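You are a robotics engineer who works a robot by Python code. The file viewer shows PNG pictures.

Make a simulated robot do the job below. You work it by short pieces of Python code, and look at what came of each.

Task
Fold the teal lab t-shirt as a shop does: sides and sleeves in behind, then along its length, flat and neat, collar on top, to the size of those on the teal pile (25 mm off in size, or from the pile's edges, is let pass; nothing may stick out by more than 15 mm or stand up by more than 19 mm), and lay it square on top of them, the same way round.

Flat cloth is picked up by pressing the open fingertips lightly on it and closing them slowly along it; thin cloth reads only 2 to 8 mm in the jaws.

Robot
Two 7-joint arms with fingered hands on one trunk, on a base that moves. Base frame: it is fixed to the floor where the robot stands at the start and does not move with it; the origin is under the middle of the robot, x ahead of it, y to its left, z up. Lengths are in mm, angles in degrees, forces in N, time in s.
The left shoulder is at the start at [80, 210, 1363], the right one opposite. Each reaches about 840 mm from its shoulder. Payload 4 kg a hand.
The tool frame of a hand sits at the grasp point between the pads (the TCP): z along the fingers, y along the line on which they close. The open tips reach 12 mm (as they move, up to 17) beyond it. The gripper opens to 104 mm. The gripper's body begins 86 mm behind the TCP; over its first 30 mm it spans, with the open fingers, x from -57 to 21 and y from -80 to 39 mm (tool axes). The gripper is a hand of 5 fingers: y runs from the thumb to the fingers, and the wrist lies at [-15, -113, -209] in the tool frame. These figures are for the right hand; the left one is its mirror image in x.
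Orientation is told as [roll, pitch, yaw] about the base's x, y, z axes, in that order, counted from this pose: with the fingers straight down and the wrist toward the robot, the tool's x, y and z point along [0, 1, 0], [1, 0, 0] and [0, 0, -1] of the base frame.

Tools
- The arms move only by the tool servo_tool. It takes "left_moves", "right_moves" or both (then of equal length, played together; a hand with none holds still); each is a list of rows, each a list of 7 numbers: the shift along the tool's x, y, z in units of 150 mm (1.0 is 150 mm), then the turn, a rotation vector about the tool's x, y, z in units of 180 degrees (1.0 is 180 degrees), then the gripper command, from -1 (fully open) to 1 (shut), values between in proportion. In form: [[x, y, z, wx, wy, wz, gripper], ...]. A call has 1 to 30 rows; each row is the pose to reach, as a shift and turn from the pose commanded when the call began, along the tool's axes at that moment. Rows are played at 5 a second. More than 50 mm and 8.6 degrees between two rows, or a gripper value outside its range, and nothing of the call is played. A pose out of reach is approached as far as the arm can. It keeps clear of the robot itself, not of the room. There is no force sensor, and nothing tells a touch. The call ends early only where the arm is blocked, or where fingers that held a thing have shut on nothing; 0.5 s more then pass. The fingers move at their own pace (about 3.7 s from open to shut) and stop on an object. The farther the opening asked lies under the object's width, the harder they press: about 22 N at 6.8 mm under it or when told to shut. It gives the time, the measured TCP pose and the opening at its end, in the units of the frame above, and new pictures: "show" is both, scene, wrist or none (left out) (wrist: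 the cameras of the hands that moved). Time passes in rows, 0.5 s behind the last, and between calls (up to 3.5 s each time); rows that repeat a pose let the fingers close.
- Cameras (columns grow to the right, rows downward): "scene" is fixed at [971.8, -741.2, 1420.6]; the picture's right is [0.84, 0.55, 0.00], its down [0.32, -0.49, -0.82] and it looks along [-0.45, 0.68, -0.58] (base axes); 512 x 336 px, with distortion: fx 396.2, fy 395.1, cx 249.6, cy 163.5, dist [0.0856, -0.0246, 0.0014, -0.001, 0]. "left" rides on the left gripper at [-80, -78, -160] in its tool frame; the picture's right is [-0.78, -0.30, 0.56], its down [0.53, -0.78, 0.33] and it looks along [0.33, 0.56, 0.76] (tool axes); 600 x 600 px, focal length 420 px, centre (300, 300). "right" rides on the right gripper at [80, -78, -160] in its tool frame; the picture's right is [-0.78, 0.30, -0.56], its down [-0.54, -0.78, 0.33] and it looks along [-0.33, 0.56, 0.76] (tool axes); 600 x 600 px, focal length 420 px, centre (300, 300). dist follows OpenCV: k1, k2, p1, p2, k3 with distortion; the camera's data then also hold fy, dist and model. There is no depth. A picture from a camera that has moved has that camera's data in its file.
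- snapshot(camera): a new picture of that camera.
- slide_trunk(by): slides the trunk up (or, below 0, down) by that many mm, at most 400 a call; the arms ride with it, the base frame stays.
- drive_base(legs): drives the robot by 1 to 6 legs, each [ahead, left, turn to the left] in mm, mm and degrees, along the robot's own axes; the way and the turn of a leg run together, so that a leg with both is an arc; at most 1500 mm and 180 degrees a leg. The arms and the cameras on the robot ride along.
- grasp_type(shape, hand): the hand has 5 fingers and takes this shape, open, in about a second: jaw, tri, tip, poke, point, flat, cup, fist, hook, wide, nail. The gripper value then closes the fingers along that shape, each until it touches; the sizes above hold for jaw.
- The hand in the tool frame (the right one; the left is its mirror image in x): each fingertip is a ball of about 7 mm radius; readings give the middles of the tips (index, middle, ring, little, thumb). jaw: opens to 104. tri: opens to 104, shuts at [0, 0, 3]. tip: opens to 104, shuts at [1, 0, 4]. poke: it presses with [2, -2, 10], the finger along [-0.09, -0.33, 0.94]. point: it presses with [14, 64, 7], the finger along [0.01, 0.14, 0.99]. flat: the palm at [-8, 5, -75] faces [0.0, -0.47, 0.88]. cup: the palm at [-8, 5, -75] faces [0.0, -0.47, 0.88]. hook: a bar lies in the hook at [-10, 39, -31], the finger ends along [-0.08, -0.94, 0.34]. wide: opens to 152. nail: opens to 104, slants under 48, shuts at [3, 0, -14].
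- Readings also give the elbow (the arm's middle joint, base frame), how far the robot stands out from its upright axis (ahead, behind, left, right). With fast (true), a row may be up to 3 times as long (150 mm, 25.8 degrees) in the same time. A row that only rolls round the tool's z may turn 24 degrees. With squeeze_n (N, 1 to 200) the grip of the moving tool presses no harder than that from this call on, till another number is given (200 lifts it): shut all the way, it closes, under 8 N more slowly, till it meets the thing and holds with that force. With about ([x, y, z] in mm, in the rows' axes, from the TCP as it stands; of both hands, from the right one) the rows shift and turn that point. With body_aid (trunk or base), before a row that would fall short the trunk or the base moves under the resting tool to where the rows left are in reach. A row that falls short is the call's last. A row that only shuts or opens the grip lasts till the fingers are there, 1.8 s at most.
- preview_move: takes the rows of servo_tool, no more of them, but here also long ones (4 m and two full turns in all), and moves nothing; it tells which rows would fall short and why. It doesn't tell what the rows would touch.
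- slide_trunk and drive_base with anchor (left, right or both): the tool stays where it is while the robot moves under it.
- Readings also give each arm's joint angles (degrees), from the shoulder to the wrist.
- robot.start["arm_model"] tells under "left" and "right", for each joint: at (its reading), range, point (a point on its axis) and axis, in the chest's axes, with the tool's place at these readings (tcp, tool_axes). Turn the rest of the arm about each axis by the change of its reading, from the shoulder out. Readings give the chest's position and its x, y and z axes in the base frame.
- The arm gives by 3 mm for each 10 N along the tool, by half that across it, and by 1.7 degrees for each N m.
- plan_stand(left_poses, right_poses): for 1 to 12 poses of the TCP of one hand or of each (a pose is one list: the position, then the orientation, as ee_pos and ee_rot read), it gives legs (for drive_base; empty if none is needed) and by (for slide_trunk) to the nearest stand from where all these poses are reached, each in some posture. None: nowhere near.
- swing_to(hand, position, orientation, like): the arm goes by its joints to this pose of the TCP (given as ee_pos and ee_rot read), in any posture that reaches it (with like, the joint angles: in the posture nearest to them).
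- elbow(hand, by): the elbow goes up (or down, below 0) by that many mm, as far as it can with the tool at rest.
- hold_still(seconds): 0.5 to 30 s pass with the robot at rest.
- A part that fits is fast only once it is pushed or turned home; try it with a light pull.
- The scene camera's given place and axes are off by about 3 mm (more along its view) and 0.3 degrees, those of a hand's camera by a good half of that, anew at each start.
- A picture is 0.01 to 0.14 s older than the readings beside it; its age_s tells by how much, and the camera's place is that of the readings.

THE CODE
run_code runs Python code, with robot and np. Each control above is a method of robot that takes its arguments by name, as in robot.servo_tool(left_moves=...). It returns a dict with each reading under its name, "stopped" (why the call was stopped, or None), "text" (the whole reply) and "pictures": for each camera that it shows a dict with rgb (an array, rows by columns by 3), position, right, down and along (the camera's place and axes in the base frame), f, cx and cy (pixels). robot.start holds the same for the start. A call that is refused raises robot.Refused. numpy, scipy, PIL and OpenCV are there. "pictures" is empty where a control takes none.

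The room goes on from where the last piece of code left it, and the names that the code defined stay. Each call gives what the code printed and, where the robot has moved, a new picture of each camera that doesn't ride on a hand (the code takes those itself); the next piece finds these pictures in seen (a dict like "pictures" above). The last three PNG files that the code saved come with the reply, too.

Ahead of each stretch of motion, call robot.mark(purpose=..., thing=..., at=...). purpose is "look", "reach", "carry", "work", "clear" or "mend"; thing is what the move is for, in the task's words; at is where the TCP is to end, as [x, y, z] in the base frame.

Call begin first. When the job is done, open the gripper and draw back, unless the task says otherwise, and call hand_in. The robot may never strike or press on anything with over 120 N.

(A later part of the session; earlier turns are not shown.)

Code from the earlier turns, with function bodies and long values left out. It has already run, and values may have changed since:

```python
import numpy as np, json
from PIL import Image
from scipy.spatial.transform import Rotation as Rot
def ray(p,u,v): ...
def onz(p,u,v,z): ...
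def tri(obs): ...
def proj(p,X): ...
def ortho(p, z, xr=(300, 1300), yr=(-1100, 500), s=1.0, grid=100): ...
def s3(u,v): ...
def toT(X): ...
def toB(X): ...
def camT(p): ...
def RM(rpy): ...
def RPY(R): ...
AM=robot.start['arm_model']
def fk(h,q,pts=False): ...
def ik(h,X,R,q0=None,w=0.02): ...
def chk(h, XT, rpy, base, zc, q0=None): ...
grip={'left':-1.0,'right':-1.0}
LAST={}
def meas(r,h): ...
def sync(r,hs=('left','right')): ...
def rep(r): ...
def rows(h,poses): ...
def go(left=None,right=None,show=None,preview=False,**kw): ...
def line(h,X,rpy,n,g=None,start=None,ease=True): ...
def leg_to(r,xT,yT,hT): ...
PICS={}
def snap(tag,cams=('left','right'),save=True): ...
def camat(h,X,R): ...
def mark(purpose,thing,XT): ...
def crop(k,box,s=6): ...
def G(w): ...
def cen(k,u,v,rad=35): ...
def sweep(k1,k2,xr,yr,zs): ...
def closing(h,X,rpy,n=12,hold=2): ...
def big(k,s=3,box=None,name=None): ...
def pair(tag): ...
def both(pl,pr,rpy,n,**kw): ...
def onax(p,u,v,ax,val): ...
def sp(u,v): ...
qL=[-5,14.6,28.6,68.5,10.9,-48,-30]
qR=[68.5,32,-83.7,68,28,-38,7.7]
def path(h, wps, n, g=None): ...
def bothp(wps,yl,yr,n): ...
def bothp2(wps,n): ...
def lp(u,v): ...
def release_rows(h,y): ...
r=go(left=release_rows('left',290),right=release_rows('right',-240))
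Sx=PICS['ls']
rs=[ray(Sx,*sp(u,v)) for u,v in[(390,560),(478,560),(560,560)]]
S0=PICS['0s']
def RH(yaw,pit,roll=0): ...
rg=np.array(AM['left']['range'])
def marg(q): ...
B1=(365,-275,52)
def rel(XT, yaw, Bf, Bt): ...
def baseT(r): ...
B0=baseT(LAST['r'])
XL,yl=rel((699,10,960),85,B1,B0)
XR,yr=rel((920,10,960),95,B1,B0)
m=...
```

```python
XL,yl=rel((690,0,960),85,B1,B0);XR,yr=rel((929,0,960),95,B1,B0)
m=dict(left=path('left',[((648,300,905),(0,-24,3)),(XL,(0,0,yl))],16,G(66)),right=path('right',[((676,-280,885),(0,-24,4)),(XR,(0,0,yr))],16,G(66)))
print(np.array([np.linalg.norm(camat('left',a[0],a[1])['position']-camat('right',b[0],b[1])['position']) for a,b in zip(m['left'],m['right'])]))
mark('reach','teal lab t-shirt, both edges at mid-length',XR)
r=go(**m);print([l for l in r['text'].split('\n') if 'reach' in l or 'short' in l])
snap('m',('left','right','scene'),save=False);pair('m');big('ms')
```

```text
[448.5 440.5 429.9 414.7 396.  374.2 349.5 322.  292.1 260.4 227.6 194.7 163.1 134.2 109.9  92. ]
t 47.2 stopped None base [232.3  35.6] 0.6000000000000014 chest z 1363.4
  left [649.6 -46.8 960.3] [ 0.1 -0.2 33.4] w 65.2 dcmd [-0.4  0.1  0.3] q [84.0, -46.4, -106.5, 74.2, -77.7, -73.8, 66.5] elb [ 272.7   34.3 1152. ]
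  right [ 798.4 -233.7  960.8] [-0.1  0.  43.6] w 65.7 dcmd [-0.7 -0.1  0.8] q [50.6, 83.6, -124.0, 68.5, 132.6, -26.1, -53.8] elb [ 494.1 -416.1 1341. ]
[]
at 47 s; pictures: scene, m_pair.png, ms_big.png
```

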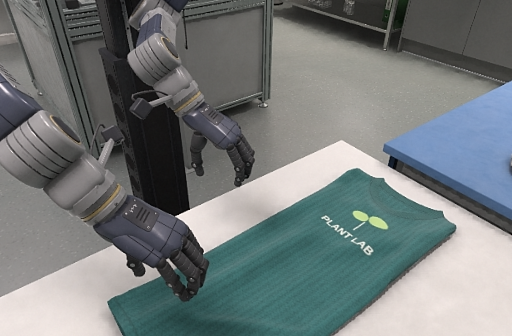

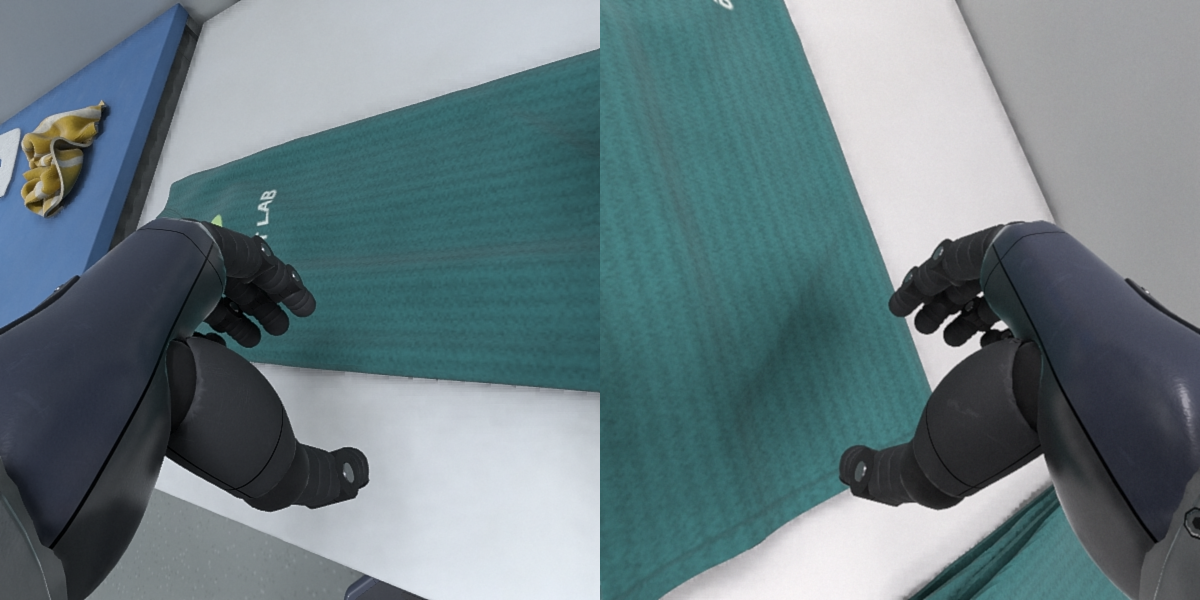

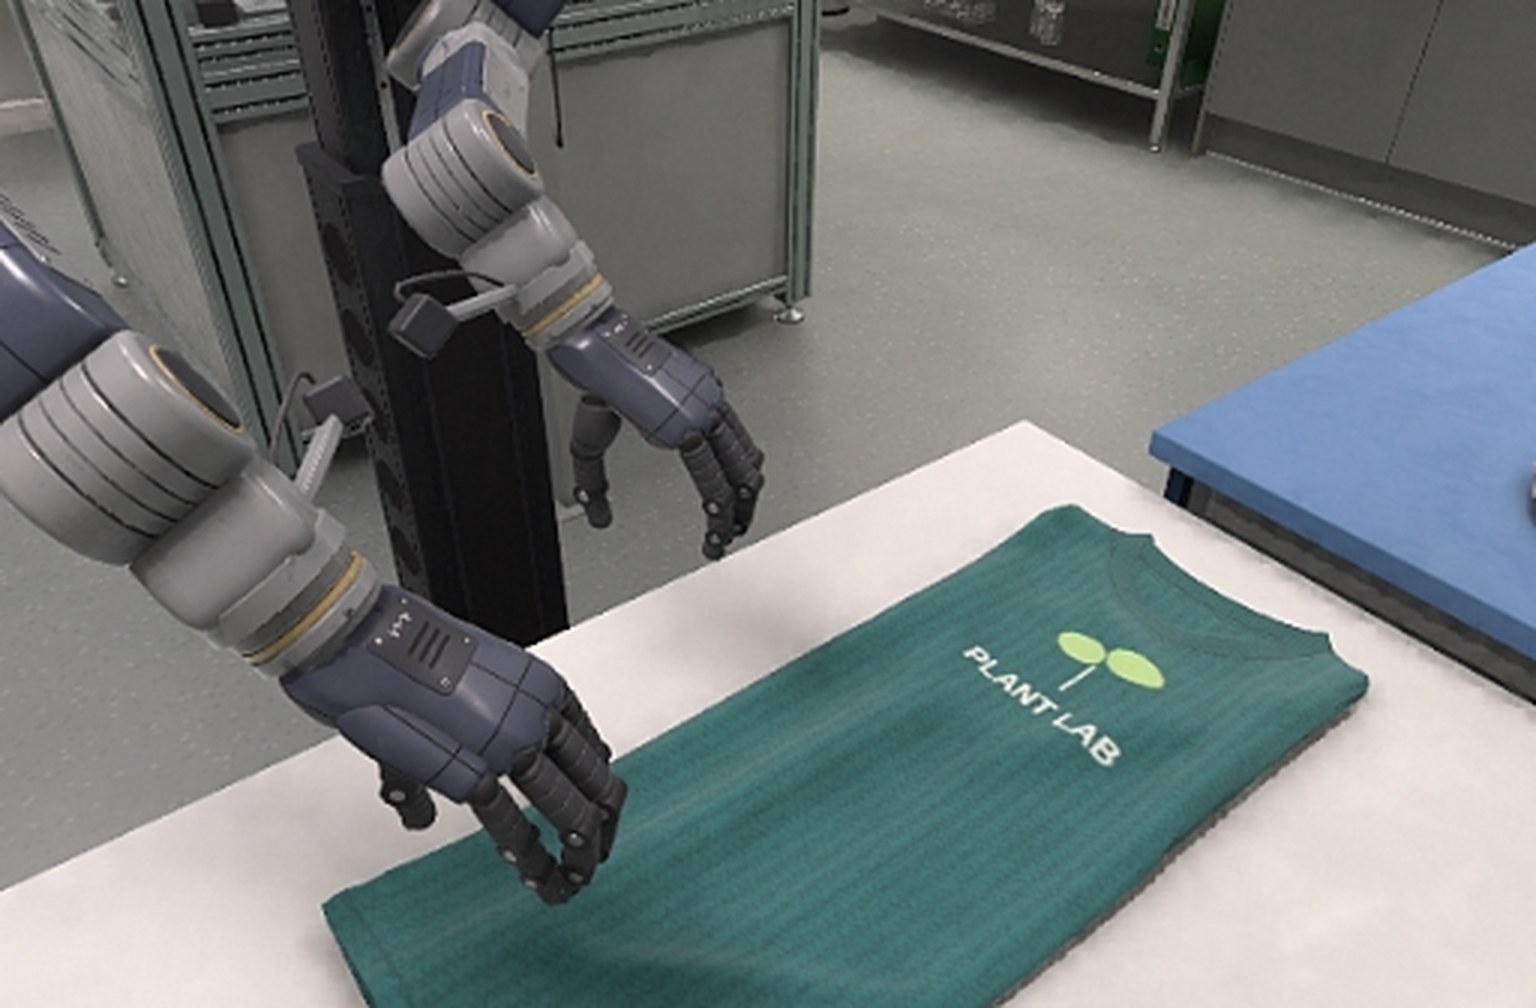

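```python
Image.fromarray(np.vstack([ortho(PICS['ml'],812,xr=(620,1000),yr=(-400,450),s=1.6,grid=50),ortho(PICS['mr'],812,xr=(620,1000),yr=(-400,450),s=1.6,grid=50)])).save('o1.png')
for z in(200,270): print('base corner',onz(PICS['ml'],363,574,z),onz(PICS['ml'],430,599,z))
def relp(XT,yaw,pit,g):
    X,y=rel(XT,yaw,B1,B0);return (X,RM(RH(y,pit)),g)
mm={h:[relp((x,23,z),yaw,pit,0) for z,pit in[(890,0),(815,0),(900,-5),(1000,-15),(1100,-25),(1195,-35)]] for h,x,yaw in(('left',699,85),('right',920,95))}
pv=go(preview=True,**mm)
```

```text
base corner [362.7 255.3 200. ] [366.3 116.3 200. ]
base corner [382.9 223.9 270. ] [386.2  95.4 270. ]
every row is in reach
left fingertips at the last pose, as now bent (base frame): [[654.0, -264.0, 1215.0], [650.0, -248.0, 1215.0], [645.0, -231.0, 1218.0], [633.0, -220.0, 1227.0], [587.0, -274.0, 1169.0]]
right fingertips at the last pose, as now bent (base frame): [[718.0, -457.0, 1216.0], [724.0, -473.0, 1216.0], [729.0, -488.0, 1220.0], [729.0, -504.0, 1229.0], [660.0, -489.0, 1170.0]]
at 47 s; pictures: scene, o1.png
```

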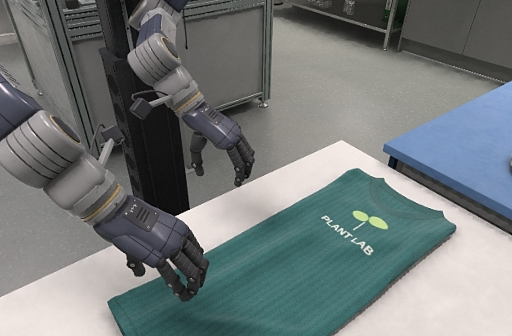

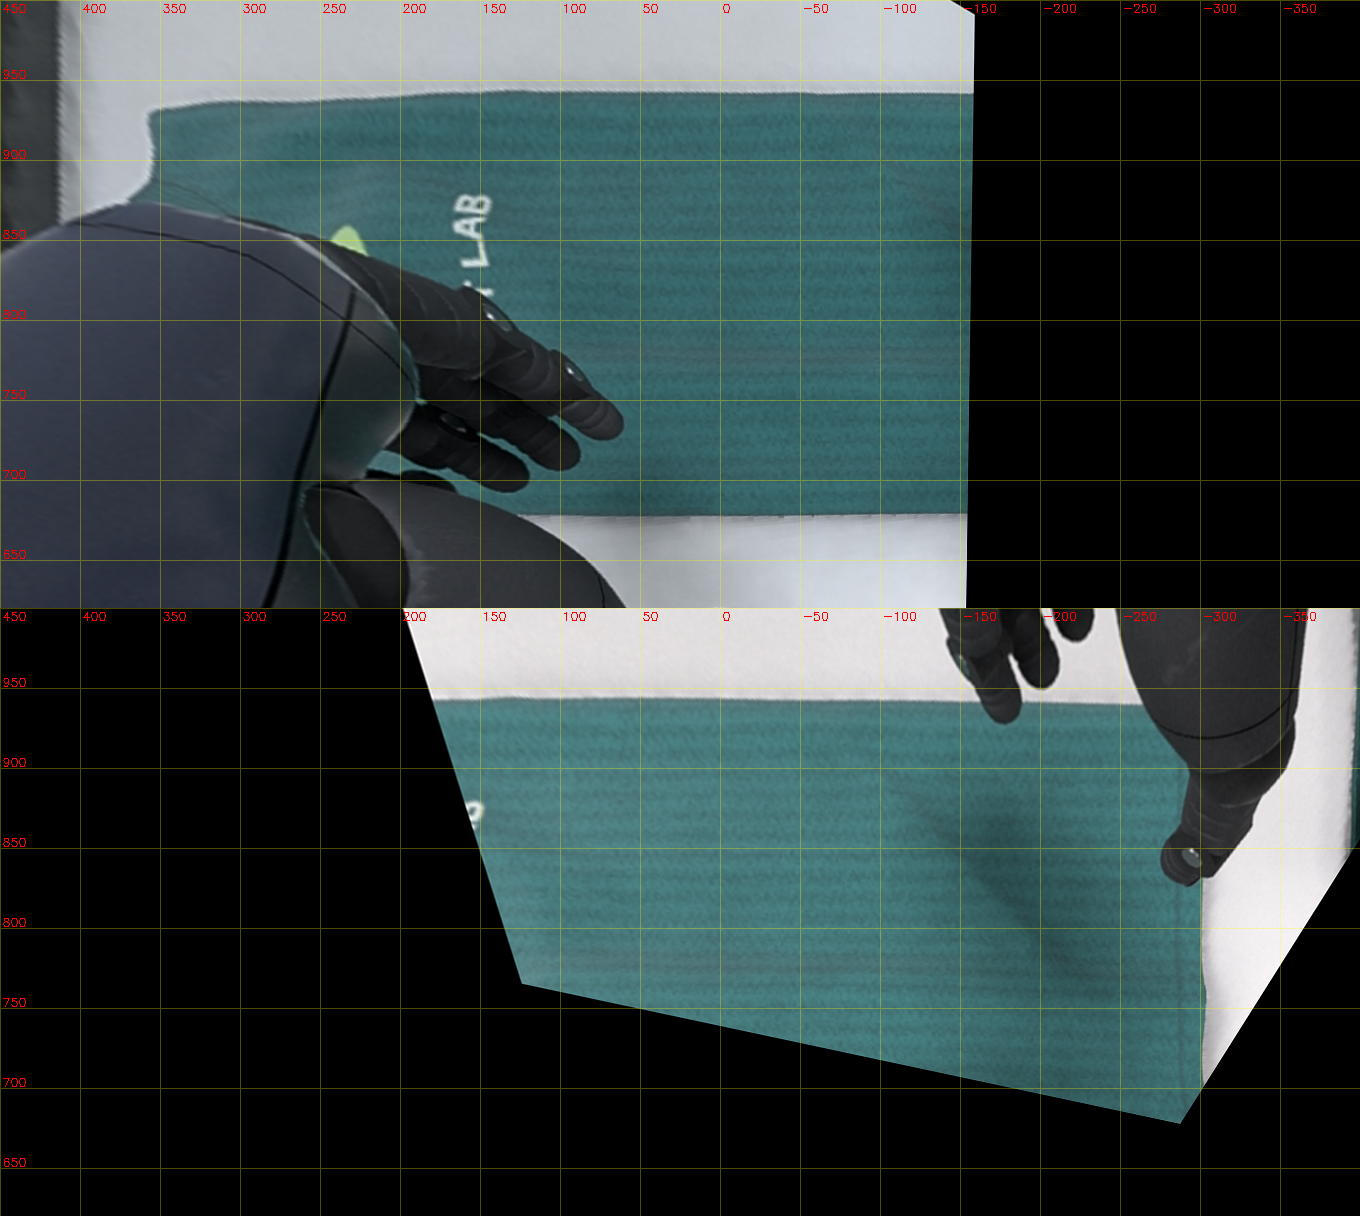

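```python
lg=leg_to(LAST['r'],*B1);print(lg)
mark('reach','teal lab t-shirt, both edges at mid-length',(929,0,960))
r=robot.drive_base(legs=[lg]);sync(r);rep(r)
snap('n',('left','right','scene'),save=False);pair('n');big('ns')
Image.fromarray(np.vstack([ortho(PICS['nl'],812,xr=(620,1000),yr=(-400,450),s=1.6,grid=50),ortho(PICS['nr'],812,xr=(620,1000),yr=(-400,450),s=1.6,grid=50)])).save('o1.png')
```

```text
[-19.328915680787787, -348.8185440633626, 51.4]
t 50.5 stopped None base [ 360.8 -276.2] 51.3 chest z 1363.3
  left [688.1  -3.2 960.5] [ 0.1 -0.2 84.5] w 65.2 dcmd [0. 0. 0.] q [84.0, -46.4, -106.5, 74.3, -77.7, -73.8, 66.4] elb [ 388.2 -245.  1153. ]
  right [927.3  -4.8 960.5] [-0.1 -0.1 94.6] w 65.7 dcmd [0. 0. 0.] q [50.7, 83.6, -124.0, 68.4, 132.6, -26.1, -53.8] elb [ 877.8 -356.3 1341. ]
at 51 s; pictures: scene, n_pair.png, ns_big.png, o1.png
```

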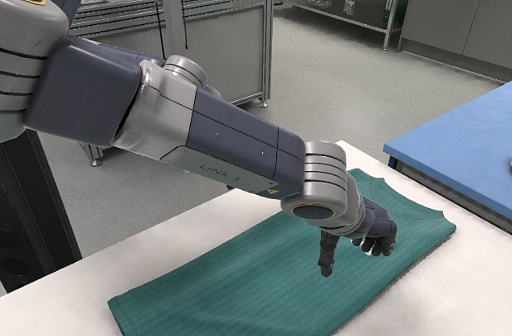

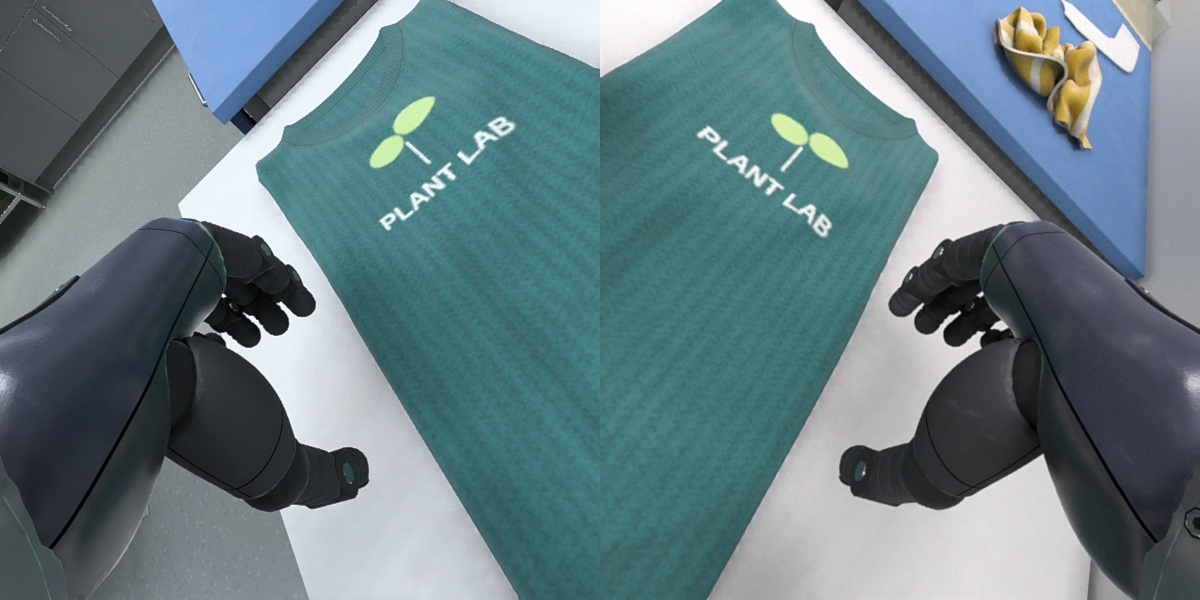

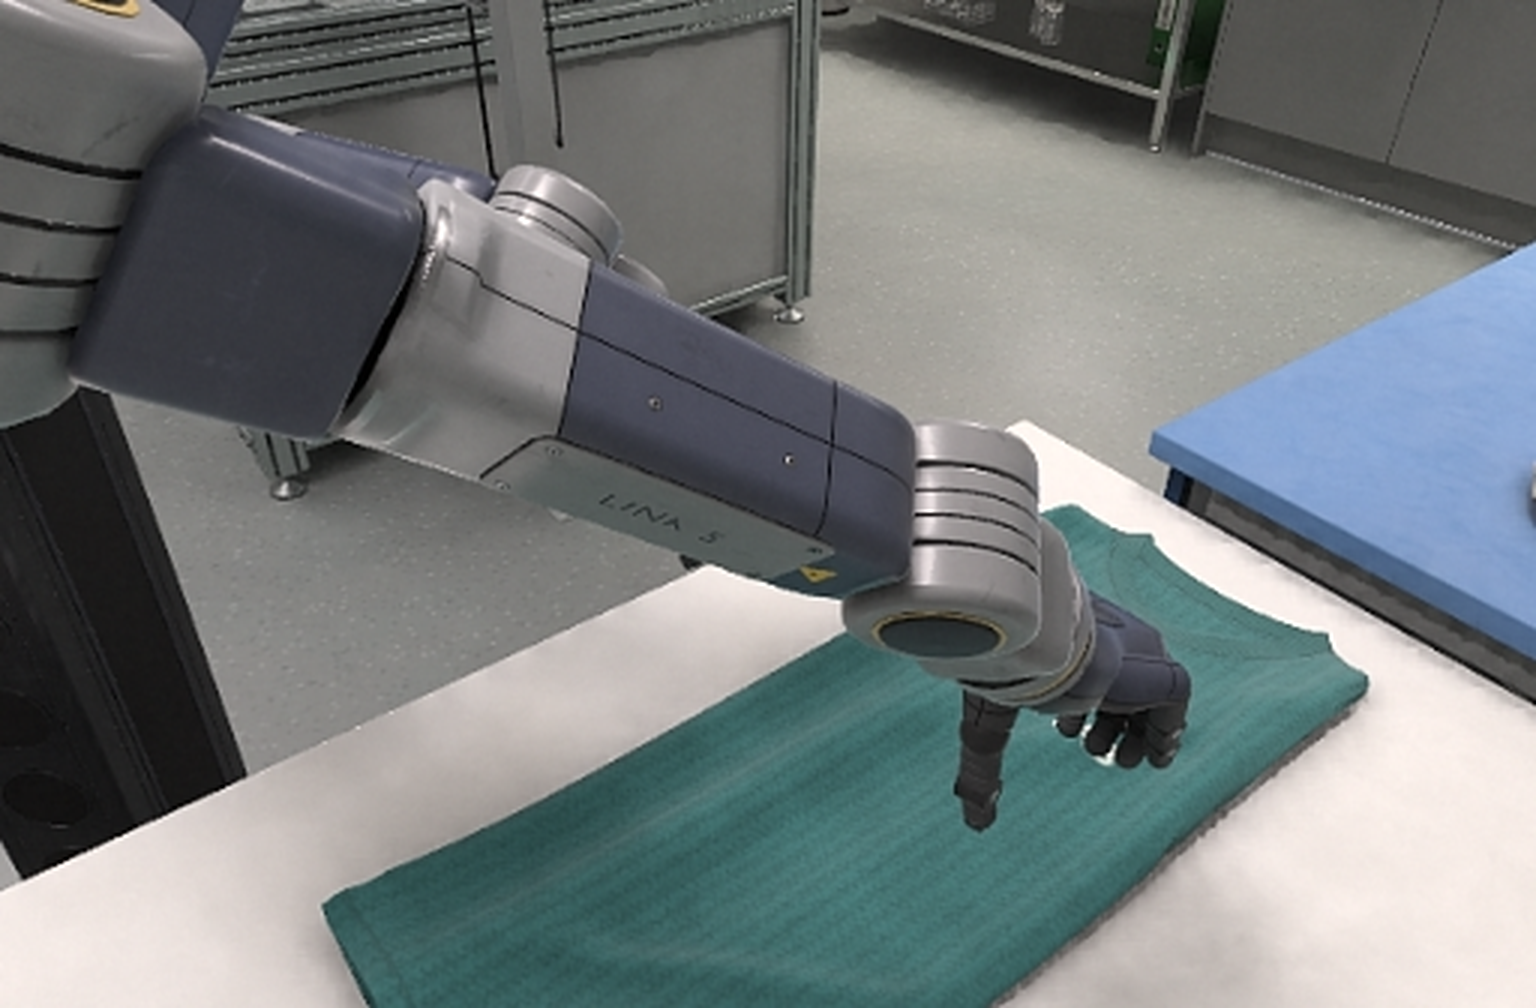

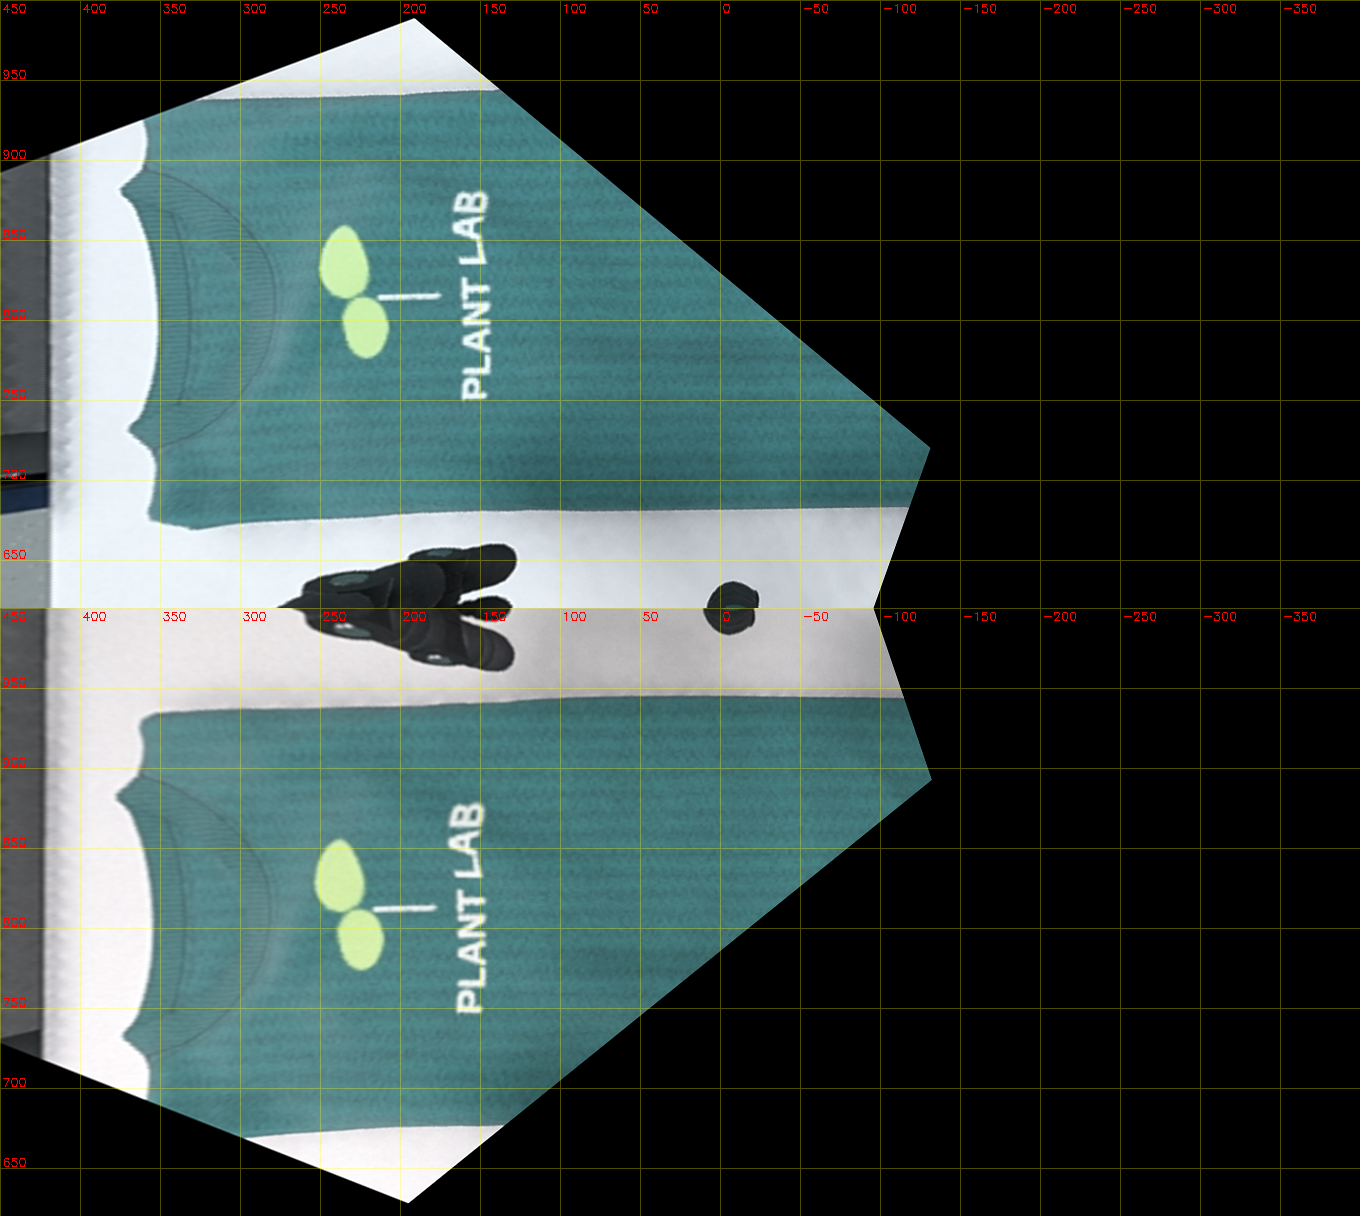

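```python
Bc=baseT(LAST['r']);B2=(355,-520,0)
def seq(h):
    x,yaw,y2,toe=(706,85,-444,-5) if h=='left' else (920,95,-658,5)
    out=[((x,24,z),RM(RH(yaw,pit)),0) for z,pit in[(890,0),(815,0),(900,-5),(1000,-15),(1100,-25),(1195,-33)]]
    for xx,z,pit in[(1180,1180,-30),(1000,1000,-25),(900,900,-30),(836,845,-35),(790,870,-35),(760,980,-15)]:
        X,y=rel((xx,y2,z),toe,B2,Bc);out.append((X,RM(RH(y,pit)),0))
    return out
pv=go(preview=True,left=seq('left'),right=seq('right'))
print({k:v for k,v in pv.items() if k not in('text','pictures')})
```

```text
left hand would fall short: row 7, 8, 9, 12 (row 7: joint 1, 2 at its end (1 is at the shoulder); short by 203.0 mm and 19.0 degrees; another posture of the arm reaches the last pose; with body_aid the robot looks for a place from which the rows are in reach)
left fingertips at the last pose, as now bent (base frame): [[589.0, -95.0, 987.0], [581.0, -80.0, 987.0], [574.0, -64.0, 990.0], [563.0, -54.0, 1001.0], [516.0, -124.0, 967.0]]
right fingertips at the last pose, as now bent (base frame): [[690.0, -261.0, 987.0], [700.0, -275.0, 987.0], [709.0, -288.0, 991.0], [716.0, -302.0, 1002.0], [631.0, -312.0, 967.0]]
{'stopped': None, 'left hand would fall short': 'row 7, 8, 9, 12 (row 7: joint 1, 2 at its end (1 is at the shoulder); short by 203.0 mm and 19.0 degrees; another posture of the arm reaches the last pose; with body_aid the robot looks for a place from which the rows are in reach)', 'left fingertips at the last pose, as now bent (base frame)': [[589.0, -95.0, 987.0], [581.0, -80.0, 987.0], [574.0, -64.0, 990.0], [563.0, -54.0, 1001.0], [516.0, -124.0, 967.0]], 'right fingertips at the last pose, as now bent (base frame)': [[690.0, -261.0, 987.0], [700.0, -275.0, 987.0], [709.0, -288.0, 991.0], [716.0, -302.0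, 1002.0], [631.0, -312.0, 967.0]]}
at 51 s; pictures: scene
```

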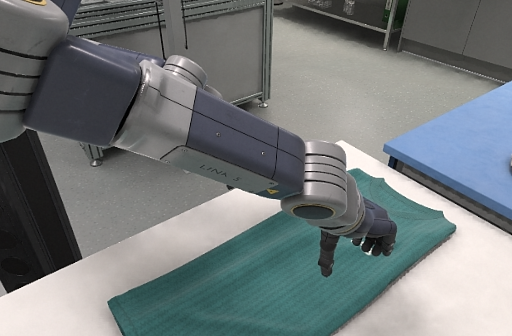

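```python
qn=np.array(LAST['r']['left_joint angles'])
XLp=np.array([698,18,915.]);rpL=(0,0,85)
qg,e,el=chk('left',XLp,rpL,Bc,1363,[-56,31,5,55,-42,-88,100]);print(qg,e,el)
Rb=Rot.from_euler('z',Bc[2],degrees=True).as_matrix();o=np.array([Bc[0],Bc[1],1363])
for t in np.linspace(0,1,9):
    X,R,Ps=fk('left',qn+(qg-qn)*t,True);print(t,Rb@X+o,RPY(Rb@R),'elb',Rb@Ps[3]+o,'wr',Rb@Ps[5]+o)
```

```text
[-55.   29.4   3.9  62.9 -38.7 -89.   84.8] 0.002725231320465404 [ 374.2  -93.1 1092.1]
0.0 [680.7  -5.7 962.1] [-0.1 -0.4 84.3] elb [ 382.8 -246.9 1152.1] wr [ 653.9 -118.4 1170.5]
0.125 [582.2 -61.  859.9] [11.9  4.6 80.3] elb [ 311.1 -251.1 1122.6] wr [ 594.  -160.6 1076.2]
0.25 [482.9 -52.6 797.5] [22.4  4.8 79.2] elb [ 251.5 -226.1 1098.5] wr [ 529.5 -159.5 1005.4]
0.375 [418.6   2.5 772.2] [29.3  0.9 79.3] elb [ 214.9 -180.9 1080.1] wr [ 485.8 -122.8  963.6]
0.5 [407.   73.5 776.6] [31.3 -5.1 80. ] elb [ 207.4 -128.6 1068.1] wr [478.8 -70.8 952.3]
0.625 [447.  129.1 801. ] [ 27.8 -10.5  81.7] elb [ 228.7  -83.3 1062.8] wr [509.  -28.1 969.3]
0.75 [523.9 145.4 836.1] [ 19.7 -12.5  84.1] elb [ 271.9  -57.7 1064.8] wr [ 564.   -14.  1008.8]
0.875 [615.6 109.3 875.1] [ 9.5 -9.1 85.9] elb [ 325.3  -60.2 1074.5] wr [ 624.8  -36.7 1063.3]
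1.0 [698.  18. 915.] [ 0. -0. 85.] elb [ 374.2  -93.1 1092.1] wr [ 673.1  -93.7 1124.2]
at 51 s; pictures: none, as the robot has not moved
```

```python
XLp=np.array([690,15,960.])
qg,e,el=chk('left',XLp,rpL,Bc,1363,[-56,31,5,60,-42,-92,95]);print(qg,e)
mark('reach','teal lab t-shirt, near edge at mid-length',XLp)
try:
    r=robot.swing_to(hand='left',position=[float(v) for v in toB(XLp)],orientation=[0.0,0.0,65.0],like=[float(v) for v in qg])
    sync(r,('left',));rep(r);print(r['text'][-600:])
except robot.Refused as ex: print('refused',ex)
```

```text
[-55.6  29.4   3.8  71.5 -39.  -96.2  79.9] 0.002951488730502259
t 55.4 stopped None base [ 360.8 -276.2] 51.4 chest z 1363.7
  left [690.2  14.9 959.3] [ 0.1  0.2 85.1] w 65.2 dcmd [0. 0. 0.] q [-55.5, 28.1, 2.9, 73.6, -38.5, -97.1, 80.1] elb [ 372.6  -91.1 1090. ]
  right [927.1  -4.7 960.5] [-0.1 -0.1 94.6] w 65.7 dcmd [-0.2  0.2  0. ] q [50.7, 83.5, -124.0, 68.4, 132.6, -26.1, -53.9] elb [ 877.8 -356.3 1341. ]
1090.0]
right_ee_pos: [869.6, -321.5, 960.5]
right_ee_rot: [-0.1, -0.1, 74.6]
right_gripper_width: 65.7
right_shape: jaw
right_fingertips: [[5.5, 39.5, 3.8], [-11.4, 39.7, 3.9], [-27.4, 41.0, 0.3], [-42.0, 40.5, -12.2], [0.5, -39.5, 4.0]]
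right_joint angles: [50.7, 83.5, -124.0, 68.4, 132.6, -26.1, -53.9]
right_elbow: [703.0, -635.0, 1341.0]
trunk travel left (down, up): [-738.0, 102.0]
robot x, y, heading: [244.6, -383.0, 31.4]
stands out: [640.0, 270.0, 300.0, 520.0]
chest position: [251.9, -383.1, 1363.7]
chest axes: [[0.8531, 0.5218, -0.0025], [-0.5218, 0.8531, 0.0015], [0.0029, 0.0, 1.0]]
at 55 s; pictures: scene
```

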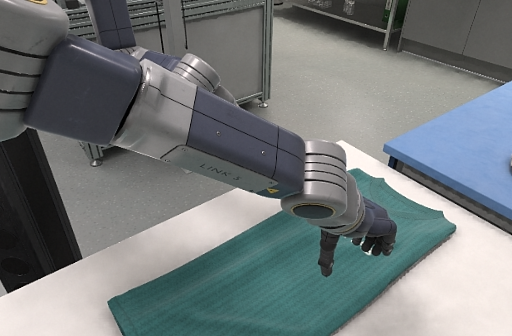

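```python
pv=go(preview=True,left=seq('left'),right=seq('right'))
assert 'every row is in reach' in pv['text']
mark('reach','teal lab t-shirt, both edges at mid-length',(920,24,815))
r=go(left=path('left',[((705,23,870),RH(85,-1)),((706,24,814.5),RH(85,-1.5))],9),right=path('right',[((921,21,870),RH(95,-1)),((920,24,814.5),RH(95,-1.5))],9))
print(r['left_fingertips'],r['right_fingertips'])
snap('o',('left','right','scene'),save=False);pair('o');big('os')
```

```text
every row is in reach
left fingertips at the last pose, as now bent (base frame): [[589.0, -95.0, 987.0], [582.0, -80.0, 987.0], [575.0, -65.0, 991.0], [564.0, -54.0, 1002.0], [516.0, -124.0, 967.0]]
right fingertips at the last pose, as now bent (base frame): [[690.0, -261.0, 987.0], [700.0, -275.0, 987.0], [709.0, -288.0, 991.0], [716.0, -302.0, 1002.0], [631.0, -312.0, 967.0]]
t 57.6 stopped None base [ 360.8 -276.2] 51.4 chest z 1363.4
  left [706.2  24.1 816.4] [-0.  -1.9 85. ] w 65.1 dcmd [0.2 0.1 1.9] q [-53.9, 31.1, 1.4, 41.0, -41.5, -73.9, 99.0] elb [ 387.4  -87.8 1096. ]
  right [919.7  24.3 816. ] [-0.1 -1.4 95.2] w 65.8 dcmd [-0.3  0.3  1.5] q [38.5, 57.3, -111.3, 36.4, 134.9, -29.3, -77.7] elb [ 832.1 -303.7 1207. ]
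[[-5.6, 39.9, 4.3], [11.5, 39.6, 4.2], [28.1, 40.4, 1.0], [42.2, 39.3, -11.1], [0.0, -40.2, 3.4]] [[5.5, 39.5, 3.8], [-11.4, 39.7, 3.9], [-27.4, 41.0, 0.3], [-42.0, 40.5, -12.2], [-0.6, -41.1, 2.8]]
at 58 s; pictures: scene, o_pair.png, os_big.png
```

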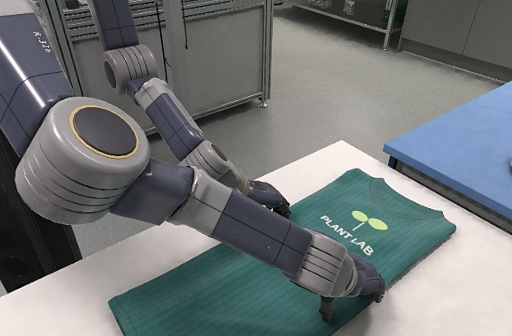

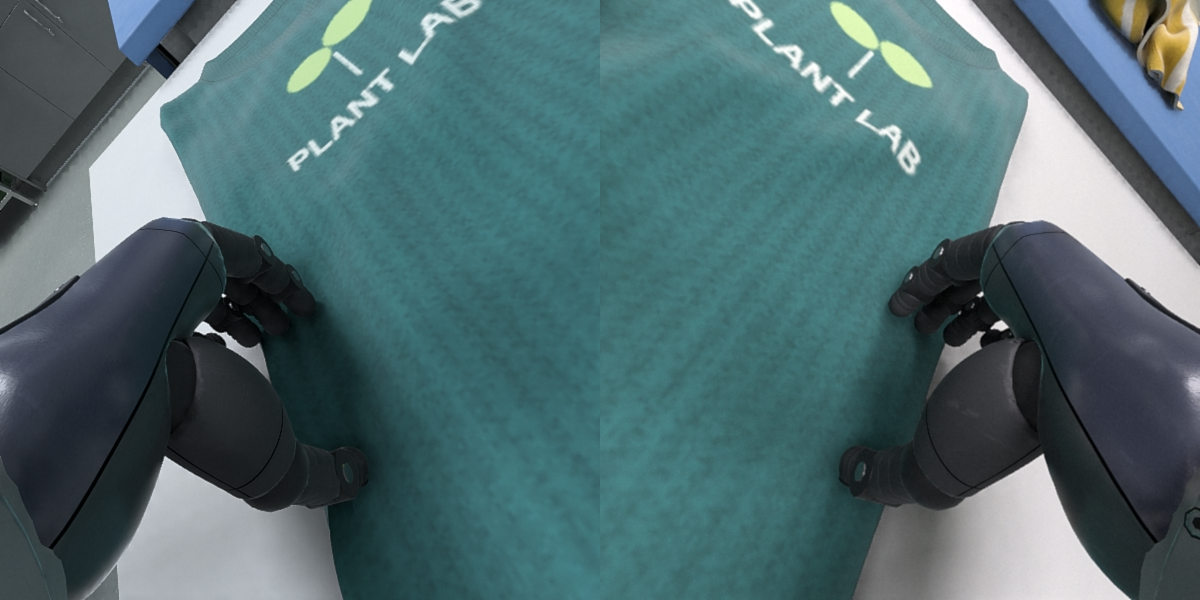

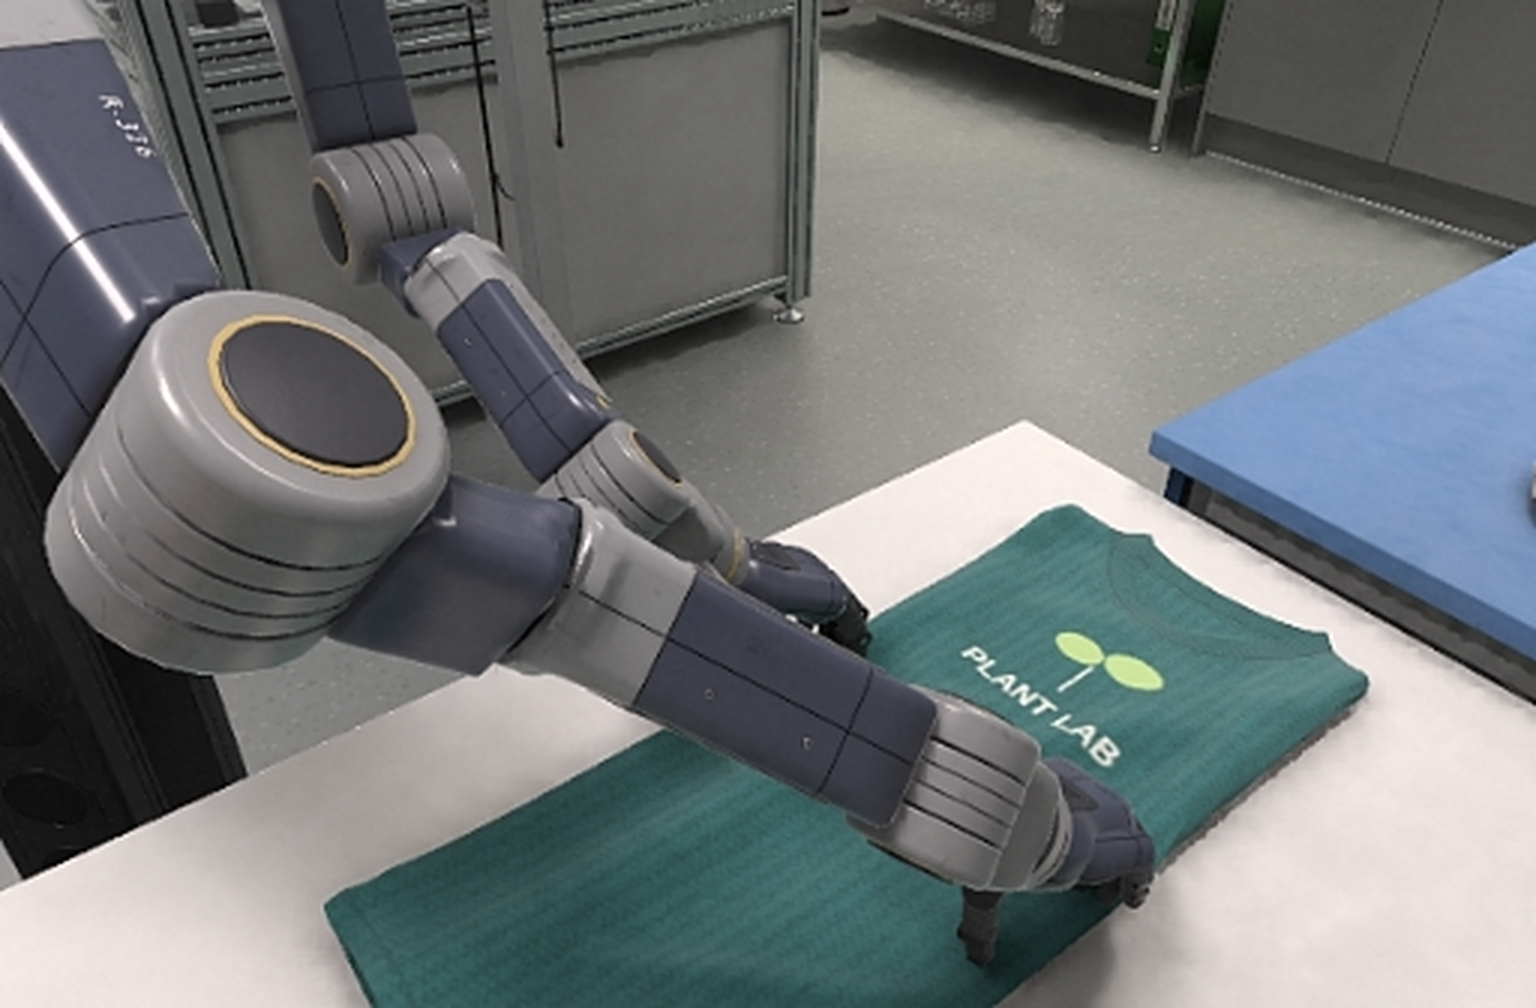

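```python
mark('work','teal lab t-shirt, pinch both edges at mid-length',(920,24,815))
r=go(left=closing('left',(706,24,813),RH(85,-1.5),n=15),right=closing('right',(920,24,812.8),RH(95,-1.5),n=15))
print(r['left_fingertips'],r['right_fingertips'])
snap('p',('left','right','scene'),save=False);pair('p');big('ps')
```

```text
t 65.5 stopped None base [ 360.8 -276.2] 51.4 chest z 1363.2
  left [706.3  24.8 815.1] [ 0. -2. 85.] w 13.2 dcmd [0.3 0.8 2.1] q [-53.8, 31.3, 1.3, 40.4, -41.6, -73.6, 99.2] elb [ 388.3  -87.5 1096. ]
  right [920.1  24.8 814.9] [-0.2 -1.6 95.2] w 12.5 dcmd [0.1 0.8 2.1] q [38.4, 56.9, -110.7, 35.9, 135.0, -29.5, -78.4] elb [ 831.1 -304.1 1205. ]
[[-6.7, 14.0, 3.9], [11.7, 14.1, 3.1], [28.1, 9.6, -0.5], [43.4, 10.7, -12.3], [-1.7, -4.5, 0.1]] [[6.1, 15.2, 3.9], [-10.2, 13.9, 3.8], [-26.7, 8.6, 0.4], [-43.6, 11.7, -12.4], [1.8, -2.9, -1.1]]
at 66 s; pictures: scene, p_pair.png, ps_big.png
```

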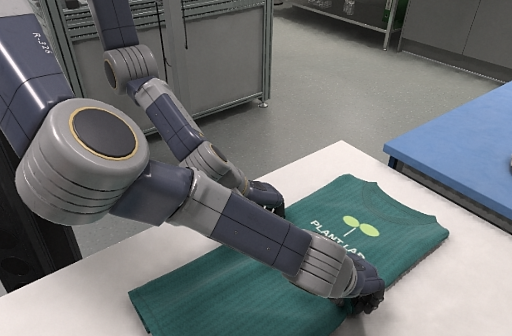

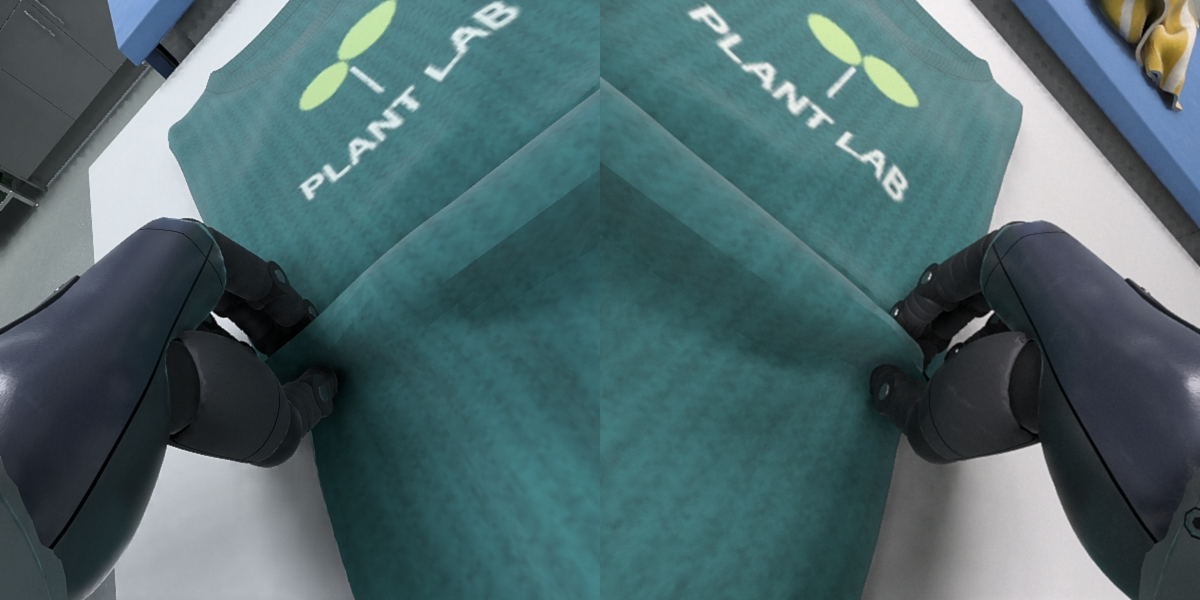

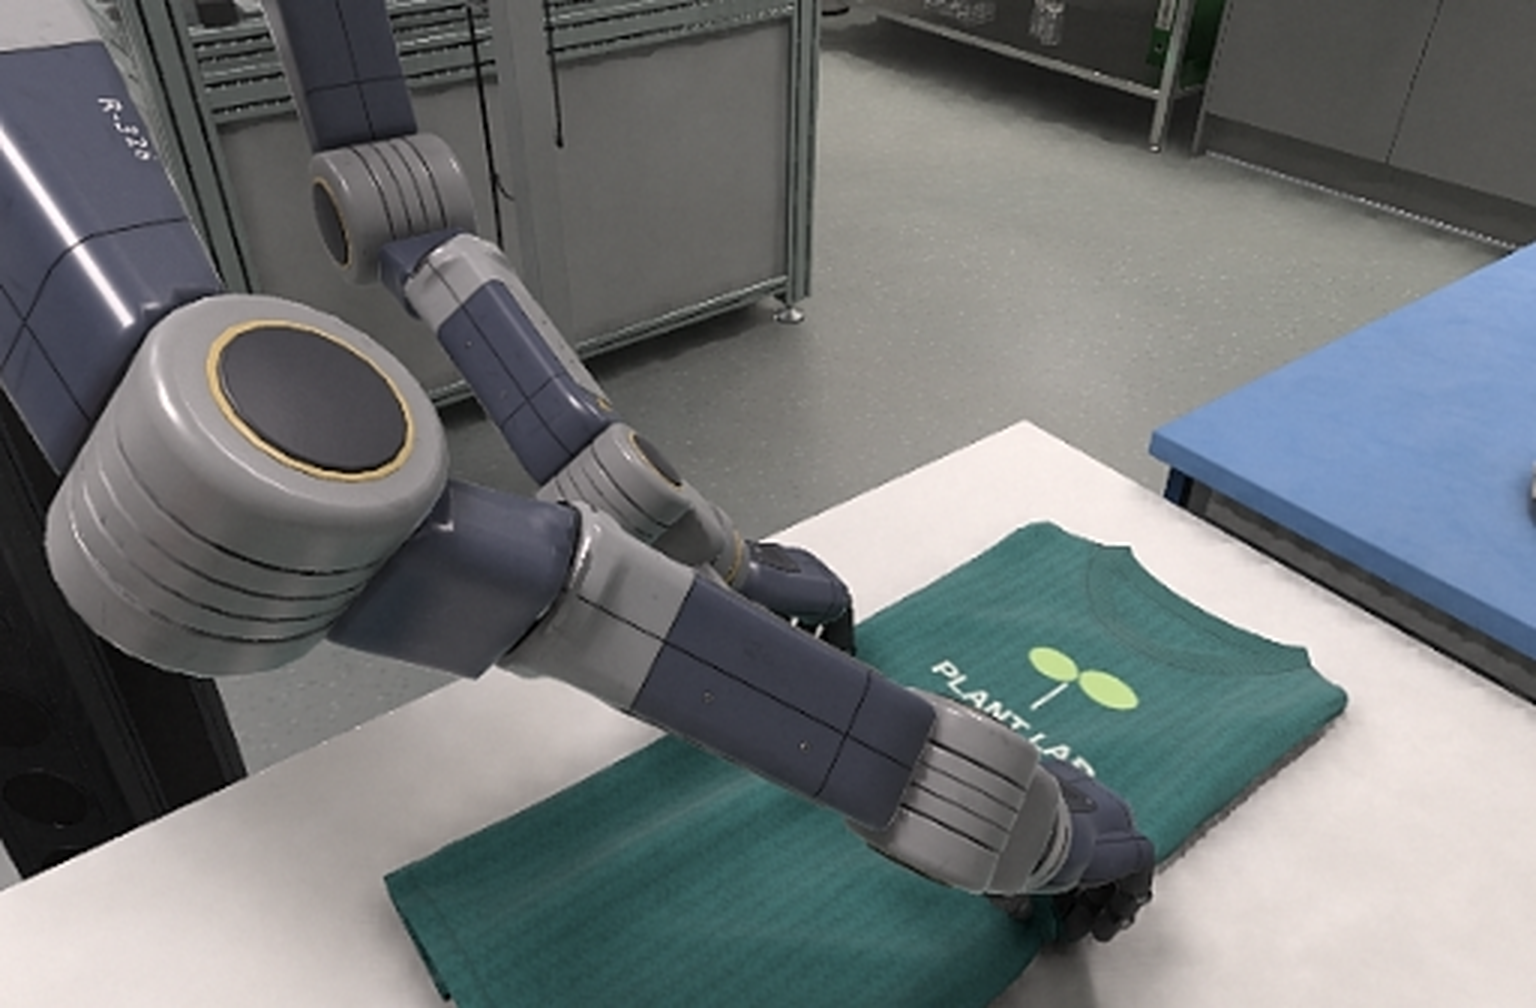

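```python
mark('work','teal lab t-shirt, fold along its length',(922,24,1195))
r=go(left=path('left',[((704.5,24,900),RH(85,-5)),((703.5,22,1050),RH(85,-18)),((703.5,18,1195),RH(85,-30))],20),right=path('right',[((921.5,24,900),RH(95,-5)),((922.5,22,1050),RH(95,-18)),((922.5,18,1195),RH(95,-30))],20))
print([l for l in r['text'].split('\n') if 'reach' in l or 'short' in l])
snap('q',('left','right','scene'),save=False);pair('q');big('qs')
```

```text
t 71.0 stopped None base [ 360.8 -276.2] 51.4 chest z 1363.5
  left [ 702.8   17.1 1195.6] [  0.1 -30.2  84.8] w 9.0 dcmd [-0.7 -0.9  0.6] q [-71.2, 44.2, 9.0, 80.8, -80.4, -105.6, 58.9] elb [ 432.4 -150.2 1135. ]
  right [ 921.3   18.3 1195.5] [  0.2 -30.   95.1] w 10.9 dcmd [-1.2  0.3  0.5] q [71.7, 86.1, -94.5, 86.9, 139.9, -32.9, -60.5] elb [ 851.7 -465.8 1345. ]
[]
at 71 s; pictures: scene, q_pair.png, qs_big.png
```

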